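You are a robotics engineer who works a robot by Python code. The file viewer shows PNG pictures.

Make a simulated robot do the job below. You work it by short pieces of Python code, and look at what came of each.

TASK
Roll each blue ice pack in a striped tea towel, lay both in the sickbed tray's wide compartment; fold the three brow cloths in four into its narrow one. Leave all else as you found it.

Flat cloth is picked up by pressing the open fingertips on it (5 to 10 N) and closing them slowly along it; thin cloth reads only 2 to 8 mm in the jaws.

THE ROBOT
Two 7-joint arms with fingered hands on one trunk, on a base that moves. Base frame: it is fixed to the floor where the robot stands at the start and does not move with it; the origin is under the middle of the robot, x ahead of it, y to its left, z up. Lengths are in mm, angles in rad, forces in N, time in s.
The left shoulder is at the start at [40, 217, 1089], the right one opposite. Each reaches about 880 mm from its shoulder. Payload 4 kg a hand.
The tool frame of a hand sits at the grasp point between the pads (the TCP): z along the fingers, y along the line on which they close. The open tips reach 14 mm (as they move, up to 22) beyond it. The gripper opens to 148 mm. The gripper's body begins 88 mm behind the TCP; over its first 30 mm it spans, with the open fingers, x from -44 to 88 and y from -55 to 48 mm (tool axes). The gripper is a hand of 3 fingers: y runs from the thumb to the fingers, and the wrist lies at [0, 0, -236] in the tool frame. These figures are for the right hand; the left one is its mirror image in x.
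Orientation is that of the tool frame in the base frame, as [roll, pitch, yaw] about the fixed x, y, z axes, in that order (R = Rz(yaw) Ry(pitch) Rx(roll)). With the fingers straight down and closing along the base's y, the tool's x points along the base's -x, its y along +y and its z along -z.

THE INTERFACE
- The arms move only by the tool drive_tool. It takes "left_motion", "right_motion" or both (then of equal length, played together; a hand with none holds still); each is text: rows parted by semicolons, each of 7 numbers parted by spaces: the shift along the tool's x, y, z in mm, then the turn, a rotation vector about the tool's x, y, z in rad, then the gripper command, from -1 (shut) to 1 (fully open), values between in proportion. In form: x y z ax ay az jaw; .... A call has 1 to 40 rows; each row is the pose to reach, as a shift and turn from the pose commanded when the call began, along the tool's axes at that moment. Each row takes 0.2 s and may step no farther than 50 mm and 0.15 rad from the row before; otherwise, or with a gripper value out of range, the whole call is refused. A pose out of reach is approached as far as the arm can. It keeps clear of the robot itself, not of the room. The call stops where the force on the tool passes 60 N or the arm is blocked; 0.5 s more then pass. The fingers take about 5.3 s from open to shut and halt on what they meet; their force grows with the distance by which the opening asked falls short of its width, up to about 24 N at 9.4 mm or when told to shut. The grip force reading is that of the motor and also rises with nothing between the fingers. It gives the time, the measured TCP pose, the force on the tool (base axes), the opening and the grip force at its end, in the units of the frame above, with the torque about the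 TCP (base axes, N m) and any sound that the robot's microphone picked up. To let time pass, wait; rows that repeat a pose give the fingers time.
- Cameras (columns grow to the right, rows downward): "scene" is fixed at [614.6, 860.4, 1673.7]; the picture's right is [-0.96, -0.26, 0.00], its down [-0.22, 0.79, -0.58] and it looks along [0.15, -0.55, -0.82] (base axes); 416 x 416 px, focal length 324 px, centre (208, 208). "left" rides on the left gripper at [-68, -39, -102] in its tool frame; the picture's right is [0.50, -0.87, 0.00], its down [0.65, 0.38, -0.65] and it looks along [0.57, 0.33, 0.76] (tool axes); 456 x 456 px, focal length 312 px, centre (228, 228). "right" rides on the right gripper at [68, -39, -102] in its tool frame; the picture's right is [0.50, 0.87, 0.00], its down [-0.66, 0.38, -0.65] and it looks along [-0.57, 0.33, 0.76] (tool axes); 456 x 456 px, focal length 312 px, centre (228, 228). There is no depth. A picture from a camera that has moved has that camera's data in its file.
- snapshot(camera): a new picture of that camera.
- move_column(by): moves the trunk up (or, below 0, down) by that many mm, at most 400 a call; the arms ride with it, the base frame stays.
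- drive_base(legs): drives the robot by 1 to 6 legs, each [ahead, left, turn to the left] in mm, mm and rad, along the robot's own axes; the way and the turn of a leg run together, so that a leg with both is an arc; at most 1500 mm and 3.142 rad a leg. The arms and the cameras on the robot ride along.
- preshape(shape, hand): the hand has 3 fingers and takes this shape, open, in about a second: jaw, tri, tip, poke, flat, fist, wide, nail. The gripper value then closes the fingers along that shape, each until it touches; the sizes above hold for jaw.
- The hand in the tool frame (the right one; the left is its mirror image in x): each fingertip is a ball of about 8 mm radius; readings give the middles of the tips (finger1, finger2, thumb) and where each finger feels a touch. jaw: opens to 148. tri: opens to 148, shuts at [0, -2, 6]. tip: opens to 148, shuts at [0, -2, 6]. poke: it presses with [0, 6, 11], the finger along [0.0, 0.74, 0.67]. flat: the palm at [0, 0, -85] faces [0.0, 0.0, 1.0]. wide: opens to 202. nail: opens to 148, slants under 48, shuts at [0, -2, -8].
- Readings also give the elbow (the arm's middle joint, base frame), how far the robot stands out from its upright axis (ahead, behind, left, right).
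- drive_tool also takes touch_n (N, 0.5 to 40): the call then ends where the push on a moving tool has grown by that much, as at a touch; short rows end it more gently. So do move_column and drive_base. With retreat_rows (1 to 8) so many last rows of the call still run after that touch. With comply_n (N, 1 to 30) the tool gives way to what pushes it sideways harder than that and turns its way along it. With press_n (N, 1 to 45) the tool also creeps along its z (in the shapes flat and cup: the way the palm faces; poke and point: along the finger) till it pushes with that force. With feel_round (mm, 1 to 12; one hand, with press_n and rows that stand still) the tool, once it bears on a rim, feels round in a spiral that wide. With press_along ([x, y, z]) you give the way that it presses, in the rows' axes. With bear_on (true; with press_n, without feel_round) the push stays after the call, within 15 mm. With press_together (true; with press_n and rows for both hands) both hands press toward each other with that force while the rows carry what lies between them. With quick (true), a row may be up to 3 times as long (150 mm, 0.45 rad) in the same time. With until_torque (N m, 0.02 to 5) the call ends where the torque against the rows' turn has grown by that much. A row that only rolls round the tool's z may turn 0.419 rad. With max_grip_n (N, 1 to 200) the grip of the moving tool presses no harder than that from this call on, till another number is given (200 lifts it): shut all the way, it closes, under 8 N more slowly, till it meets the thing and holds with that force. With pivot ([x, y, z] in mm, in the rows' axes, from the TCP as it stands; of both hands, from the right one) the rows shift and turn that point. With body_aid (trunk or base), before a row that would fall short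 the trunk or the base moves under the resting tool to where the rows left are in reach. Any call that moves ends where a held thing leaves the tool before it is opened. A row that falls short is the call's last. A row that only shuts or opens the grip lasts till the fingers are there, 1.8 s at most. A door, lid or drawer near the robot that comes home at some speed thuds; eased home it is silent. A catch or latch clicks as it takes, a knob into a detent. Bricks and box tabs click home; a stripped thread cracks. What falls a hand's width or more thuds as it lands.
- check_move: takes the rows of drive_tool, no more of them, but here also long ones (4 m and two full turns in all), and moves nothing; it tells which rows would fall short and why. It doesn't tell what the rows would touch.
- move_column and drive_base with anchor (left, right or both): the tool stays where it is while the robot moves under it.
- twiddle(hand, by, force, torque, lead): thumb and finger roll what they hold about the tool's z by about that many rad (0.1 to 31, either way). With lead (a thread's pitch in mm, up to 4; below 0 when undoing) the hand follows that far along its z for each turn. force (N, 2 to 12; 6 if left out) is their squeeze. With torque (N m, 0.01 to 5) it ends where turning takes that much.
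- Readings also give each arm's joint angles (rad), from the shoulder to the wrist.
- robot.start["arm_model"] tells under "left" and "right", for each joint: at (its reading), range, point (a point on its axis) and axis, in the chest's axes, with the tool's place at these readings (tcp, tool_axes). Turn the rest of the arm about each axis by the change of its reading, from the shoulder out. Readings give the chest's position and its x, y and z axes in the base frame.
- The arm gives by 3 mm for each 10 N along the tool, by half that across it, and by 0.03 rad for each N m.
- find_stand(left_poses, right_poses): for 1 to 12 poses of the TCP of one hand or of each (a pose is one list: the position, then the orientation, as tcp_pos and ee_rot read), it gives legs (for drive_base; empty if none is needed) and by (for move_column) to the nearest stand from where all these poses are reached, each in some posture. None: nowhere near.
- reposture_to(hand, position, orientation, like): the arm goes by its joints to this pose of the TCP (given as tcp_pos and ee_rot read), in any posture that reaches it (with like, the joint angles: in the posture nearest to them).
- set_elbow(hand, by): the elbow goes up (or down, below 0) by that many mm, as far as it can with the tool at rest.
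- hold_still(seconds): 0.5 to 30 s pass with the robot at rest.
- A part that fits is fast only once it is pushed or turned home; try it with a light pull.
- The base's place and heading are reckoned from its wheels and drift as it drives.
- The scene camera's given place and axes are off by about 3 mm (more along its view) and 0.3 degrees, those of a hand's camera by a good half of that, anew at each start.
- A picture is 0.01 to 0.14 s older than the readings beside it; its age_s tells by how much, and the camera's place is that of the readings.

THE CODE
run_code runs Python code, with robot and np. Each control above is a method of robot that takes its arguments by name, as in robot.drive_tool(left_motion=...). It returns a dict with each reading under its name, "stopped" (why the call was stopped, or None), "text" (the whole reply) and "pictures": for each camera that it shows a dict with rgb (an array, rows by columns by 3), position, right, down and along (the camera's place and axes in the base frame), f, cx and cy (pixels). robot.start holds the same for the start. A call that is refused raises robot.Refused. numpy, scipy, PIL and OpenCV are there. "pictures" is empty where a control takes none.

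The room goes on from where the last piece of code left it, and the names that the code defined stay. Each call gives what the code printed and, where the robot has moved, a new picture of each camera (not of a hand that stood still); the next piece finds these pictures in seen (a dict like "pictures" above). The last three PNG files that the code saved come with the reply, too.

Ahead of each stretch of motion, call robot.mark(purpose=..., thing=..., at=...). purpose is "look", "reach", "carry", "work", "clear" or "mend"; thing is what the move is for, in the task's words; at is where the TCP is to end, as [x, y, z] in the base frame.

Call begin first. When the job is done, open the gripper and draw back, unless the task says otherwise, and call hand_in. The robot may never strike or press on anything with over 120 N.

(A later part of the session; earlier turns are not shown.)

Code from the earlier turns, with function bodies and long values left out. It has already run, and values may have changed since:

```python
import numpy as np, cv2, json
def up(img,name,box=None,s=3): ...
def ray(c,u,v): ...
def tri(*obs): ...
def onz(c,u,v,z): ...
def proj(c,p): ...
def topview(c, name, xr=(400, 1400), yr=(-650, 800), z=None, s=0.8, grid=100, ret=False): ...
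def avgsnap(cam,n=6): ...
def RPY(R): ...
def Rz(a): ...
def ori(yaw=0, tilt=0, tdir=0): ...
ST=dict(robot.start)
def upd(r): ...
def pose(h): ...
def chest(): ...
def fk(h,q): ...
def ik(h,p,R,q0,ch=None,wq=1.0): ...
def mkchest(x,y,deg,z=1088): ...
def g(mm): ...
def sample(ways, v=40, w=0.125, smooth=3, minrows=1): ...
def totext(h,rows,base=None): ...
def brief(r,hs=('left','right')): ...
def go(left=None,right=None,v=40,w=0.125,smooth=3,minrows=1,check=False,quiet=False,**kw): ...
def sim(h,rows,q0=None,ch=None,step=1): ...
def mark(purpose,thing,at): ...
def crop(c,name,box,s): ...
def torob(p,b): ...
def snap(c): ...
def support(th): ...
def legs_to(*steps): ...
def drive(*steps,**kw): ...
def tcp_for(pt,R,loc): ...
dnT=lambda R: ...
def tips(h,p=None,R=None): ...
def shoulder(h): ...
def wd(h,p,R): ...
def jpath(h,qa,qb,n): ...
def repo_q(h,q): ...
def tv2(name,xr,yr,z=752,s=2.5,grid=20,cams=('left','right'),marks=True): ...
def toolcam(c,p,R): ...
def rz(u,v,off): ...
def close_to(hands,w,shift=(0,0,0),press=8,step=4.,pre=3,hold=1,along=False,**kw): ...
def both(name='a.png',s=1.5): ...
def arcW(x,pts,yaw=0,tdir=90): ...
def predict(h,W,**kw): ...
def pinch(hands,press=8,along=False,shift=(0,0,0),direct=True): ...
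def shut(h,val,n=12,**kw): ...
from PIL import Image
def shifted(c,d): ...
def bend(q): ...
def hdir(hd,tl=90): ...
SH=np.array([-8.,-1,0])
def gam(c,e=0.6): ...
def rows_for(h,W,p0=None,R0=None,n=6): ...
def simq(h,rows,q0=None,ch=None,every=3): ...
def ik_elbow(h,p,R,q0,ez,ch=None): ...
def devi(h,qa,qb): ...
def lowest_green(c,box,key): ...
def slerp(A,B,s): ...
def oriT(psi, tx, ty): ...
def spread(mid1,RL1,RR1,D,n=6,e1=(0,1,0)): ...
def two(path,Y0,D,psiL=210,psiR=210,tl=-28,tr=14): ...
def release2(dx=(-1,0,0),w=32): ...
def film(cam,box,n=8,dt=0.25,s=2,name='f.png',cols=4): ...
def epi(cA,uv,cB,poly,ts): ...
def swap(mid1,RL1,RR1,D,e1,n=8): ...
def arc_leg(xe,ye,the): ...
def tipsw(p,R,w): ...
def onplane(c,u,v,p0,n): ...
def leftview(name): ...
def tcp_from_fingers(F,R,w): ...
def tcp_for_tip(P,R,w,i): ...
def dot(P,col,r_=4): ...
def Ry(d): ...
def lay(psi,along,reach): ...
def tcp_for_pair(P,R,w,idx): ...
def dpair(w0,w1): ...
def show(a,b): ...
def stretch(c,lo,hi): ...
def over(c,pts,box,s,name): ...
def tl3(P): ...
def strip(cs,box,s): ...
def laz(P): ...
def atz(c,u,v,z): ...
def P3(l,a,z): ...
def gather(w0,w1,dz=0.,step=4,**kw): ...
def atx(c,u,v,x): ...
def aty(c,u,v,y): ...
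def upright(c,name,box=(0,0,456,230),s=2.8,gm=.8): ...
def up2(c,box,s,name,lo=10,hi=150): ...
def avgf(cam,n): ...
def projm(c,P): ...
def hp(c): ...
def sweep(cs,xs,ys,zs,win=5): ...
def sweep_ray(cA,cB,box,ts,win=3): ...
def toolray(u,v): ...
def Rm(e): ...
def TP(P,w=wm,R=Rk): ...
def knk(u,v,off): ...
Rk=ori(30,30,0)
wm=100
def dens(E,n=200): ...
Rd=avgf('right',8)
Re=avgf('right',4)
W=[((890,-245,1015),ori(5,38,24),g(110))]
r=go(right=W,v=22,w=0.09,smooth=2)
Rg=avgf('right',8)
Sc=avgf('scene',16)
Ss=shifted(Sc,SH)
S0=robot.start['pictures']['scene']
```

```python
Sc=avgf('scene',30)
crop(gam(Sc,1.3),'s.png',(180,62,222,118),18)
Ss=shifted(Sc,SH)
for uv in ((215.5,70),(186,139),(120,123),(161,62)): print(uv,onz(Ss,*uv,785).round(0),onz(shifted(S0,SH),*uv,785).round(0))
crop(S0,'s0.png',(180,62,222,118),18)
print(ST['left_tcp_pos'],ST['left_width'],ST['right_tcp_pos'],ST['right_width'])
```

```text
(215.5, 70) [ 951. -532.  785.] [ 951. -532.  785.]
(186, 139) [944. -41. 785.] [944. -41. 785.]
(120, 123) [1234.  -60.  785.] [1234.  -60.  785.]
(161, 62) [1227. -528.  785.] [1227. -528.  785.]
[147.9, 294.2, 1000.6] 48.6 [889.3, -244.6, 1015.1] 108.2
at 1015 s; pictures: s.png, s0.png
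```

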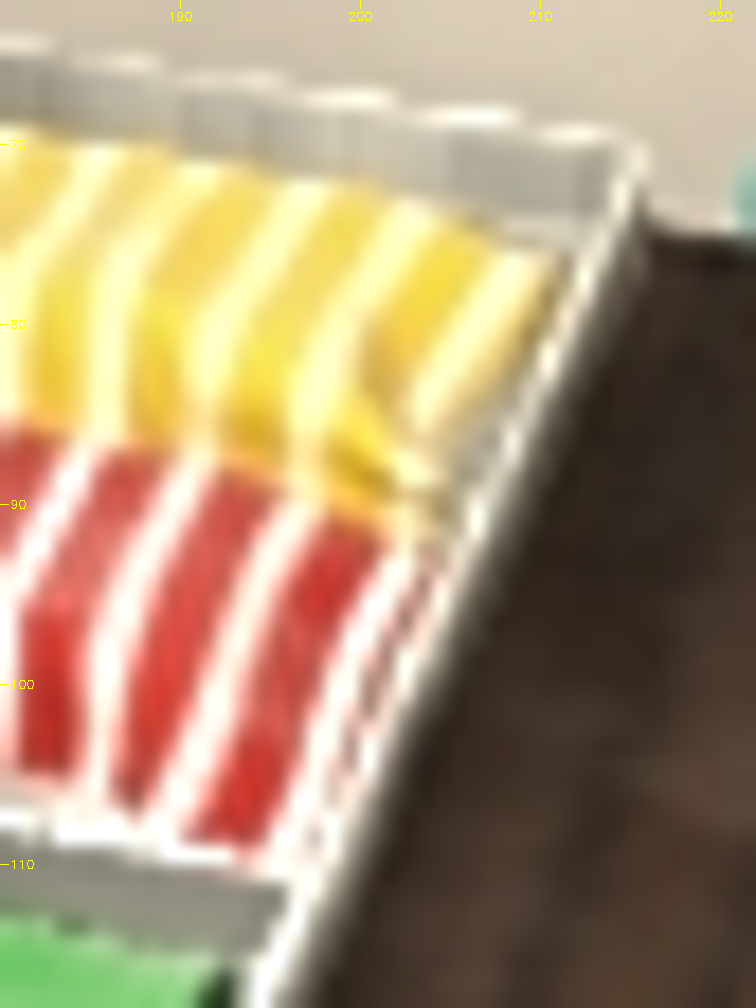

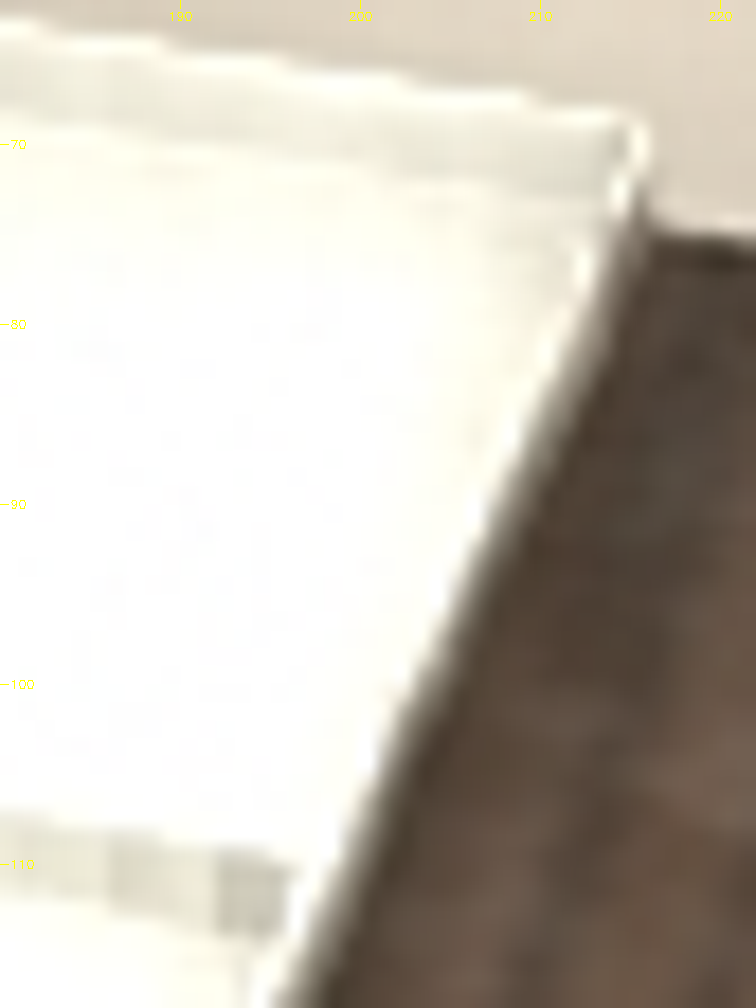

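Request:
hand_in()

```text
Handed in.
```

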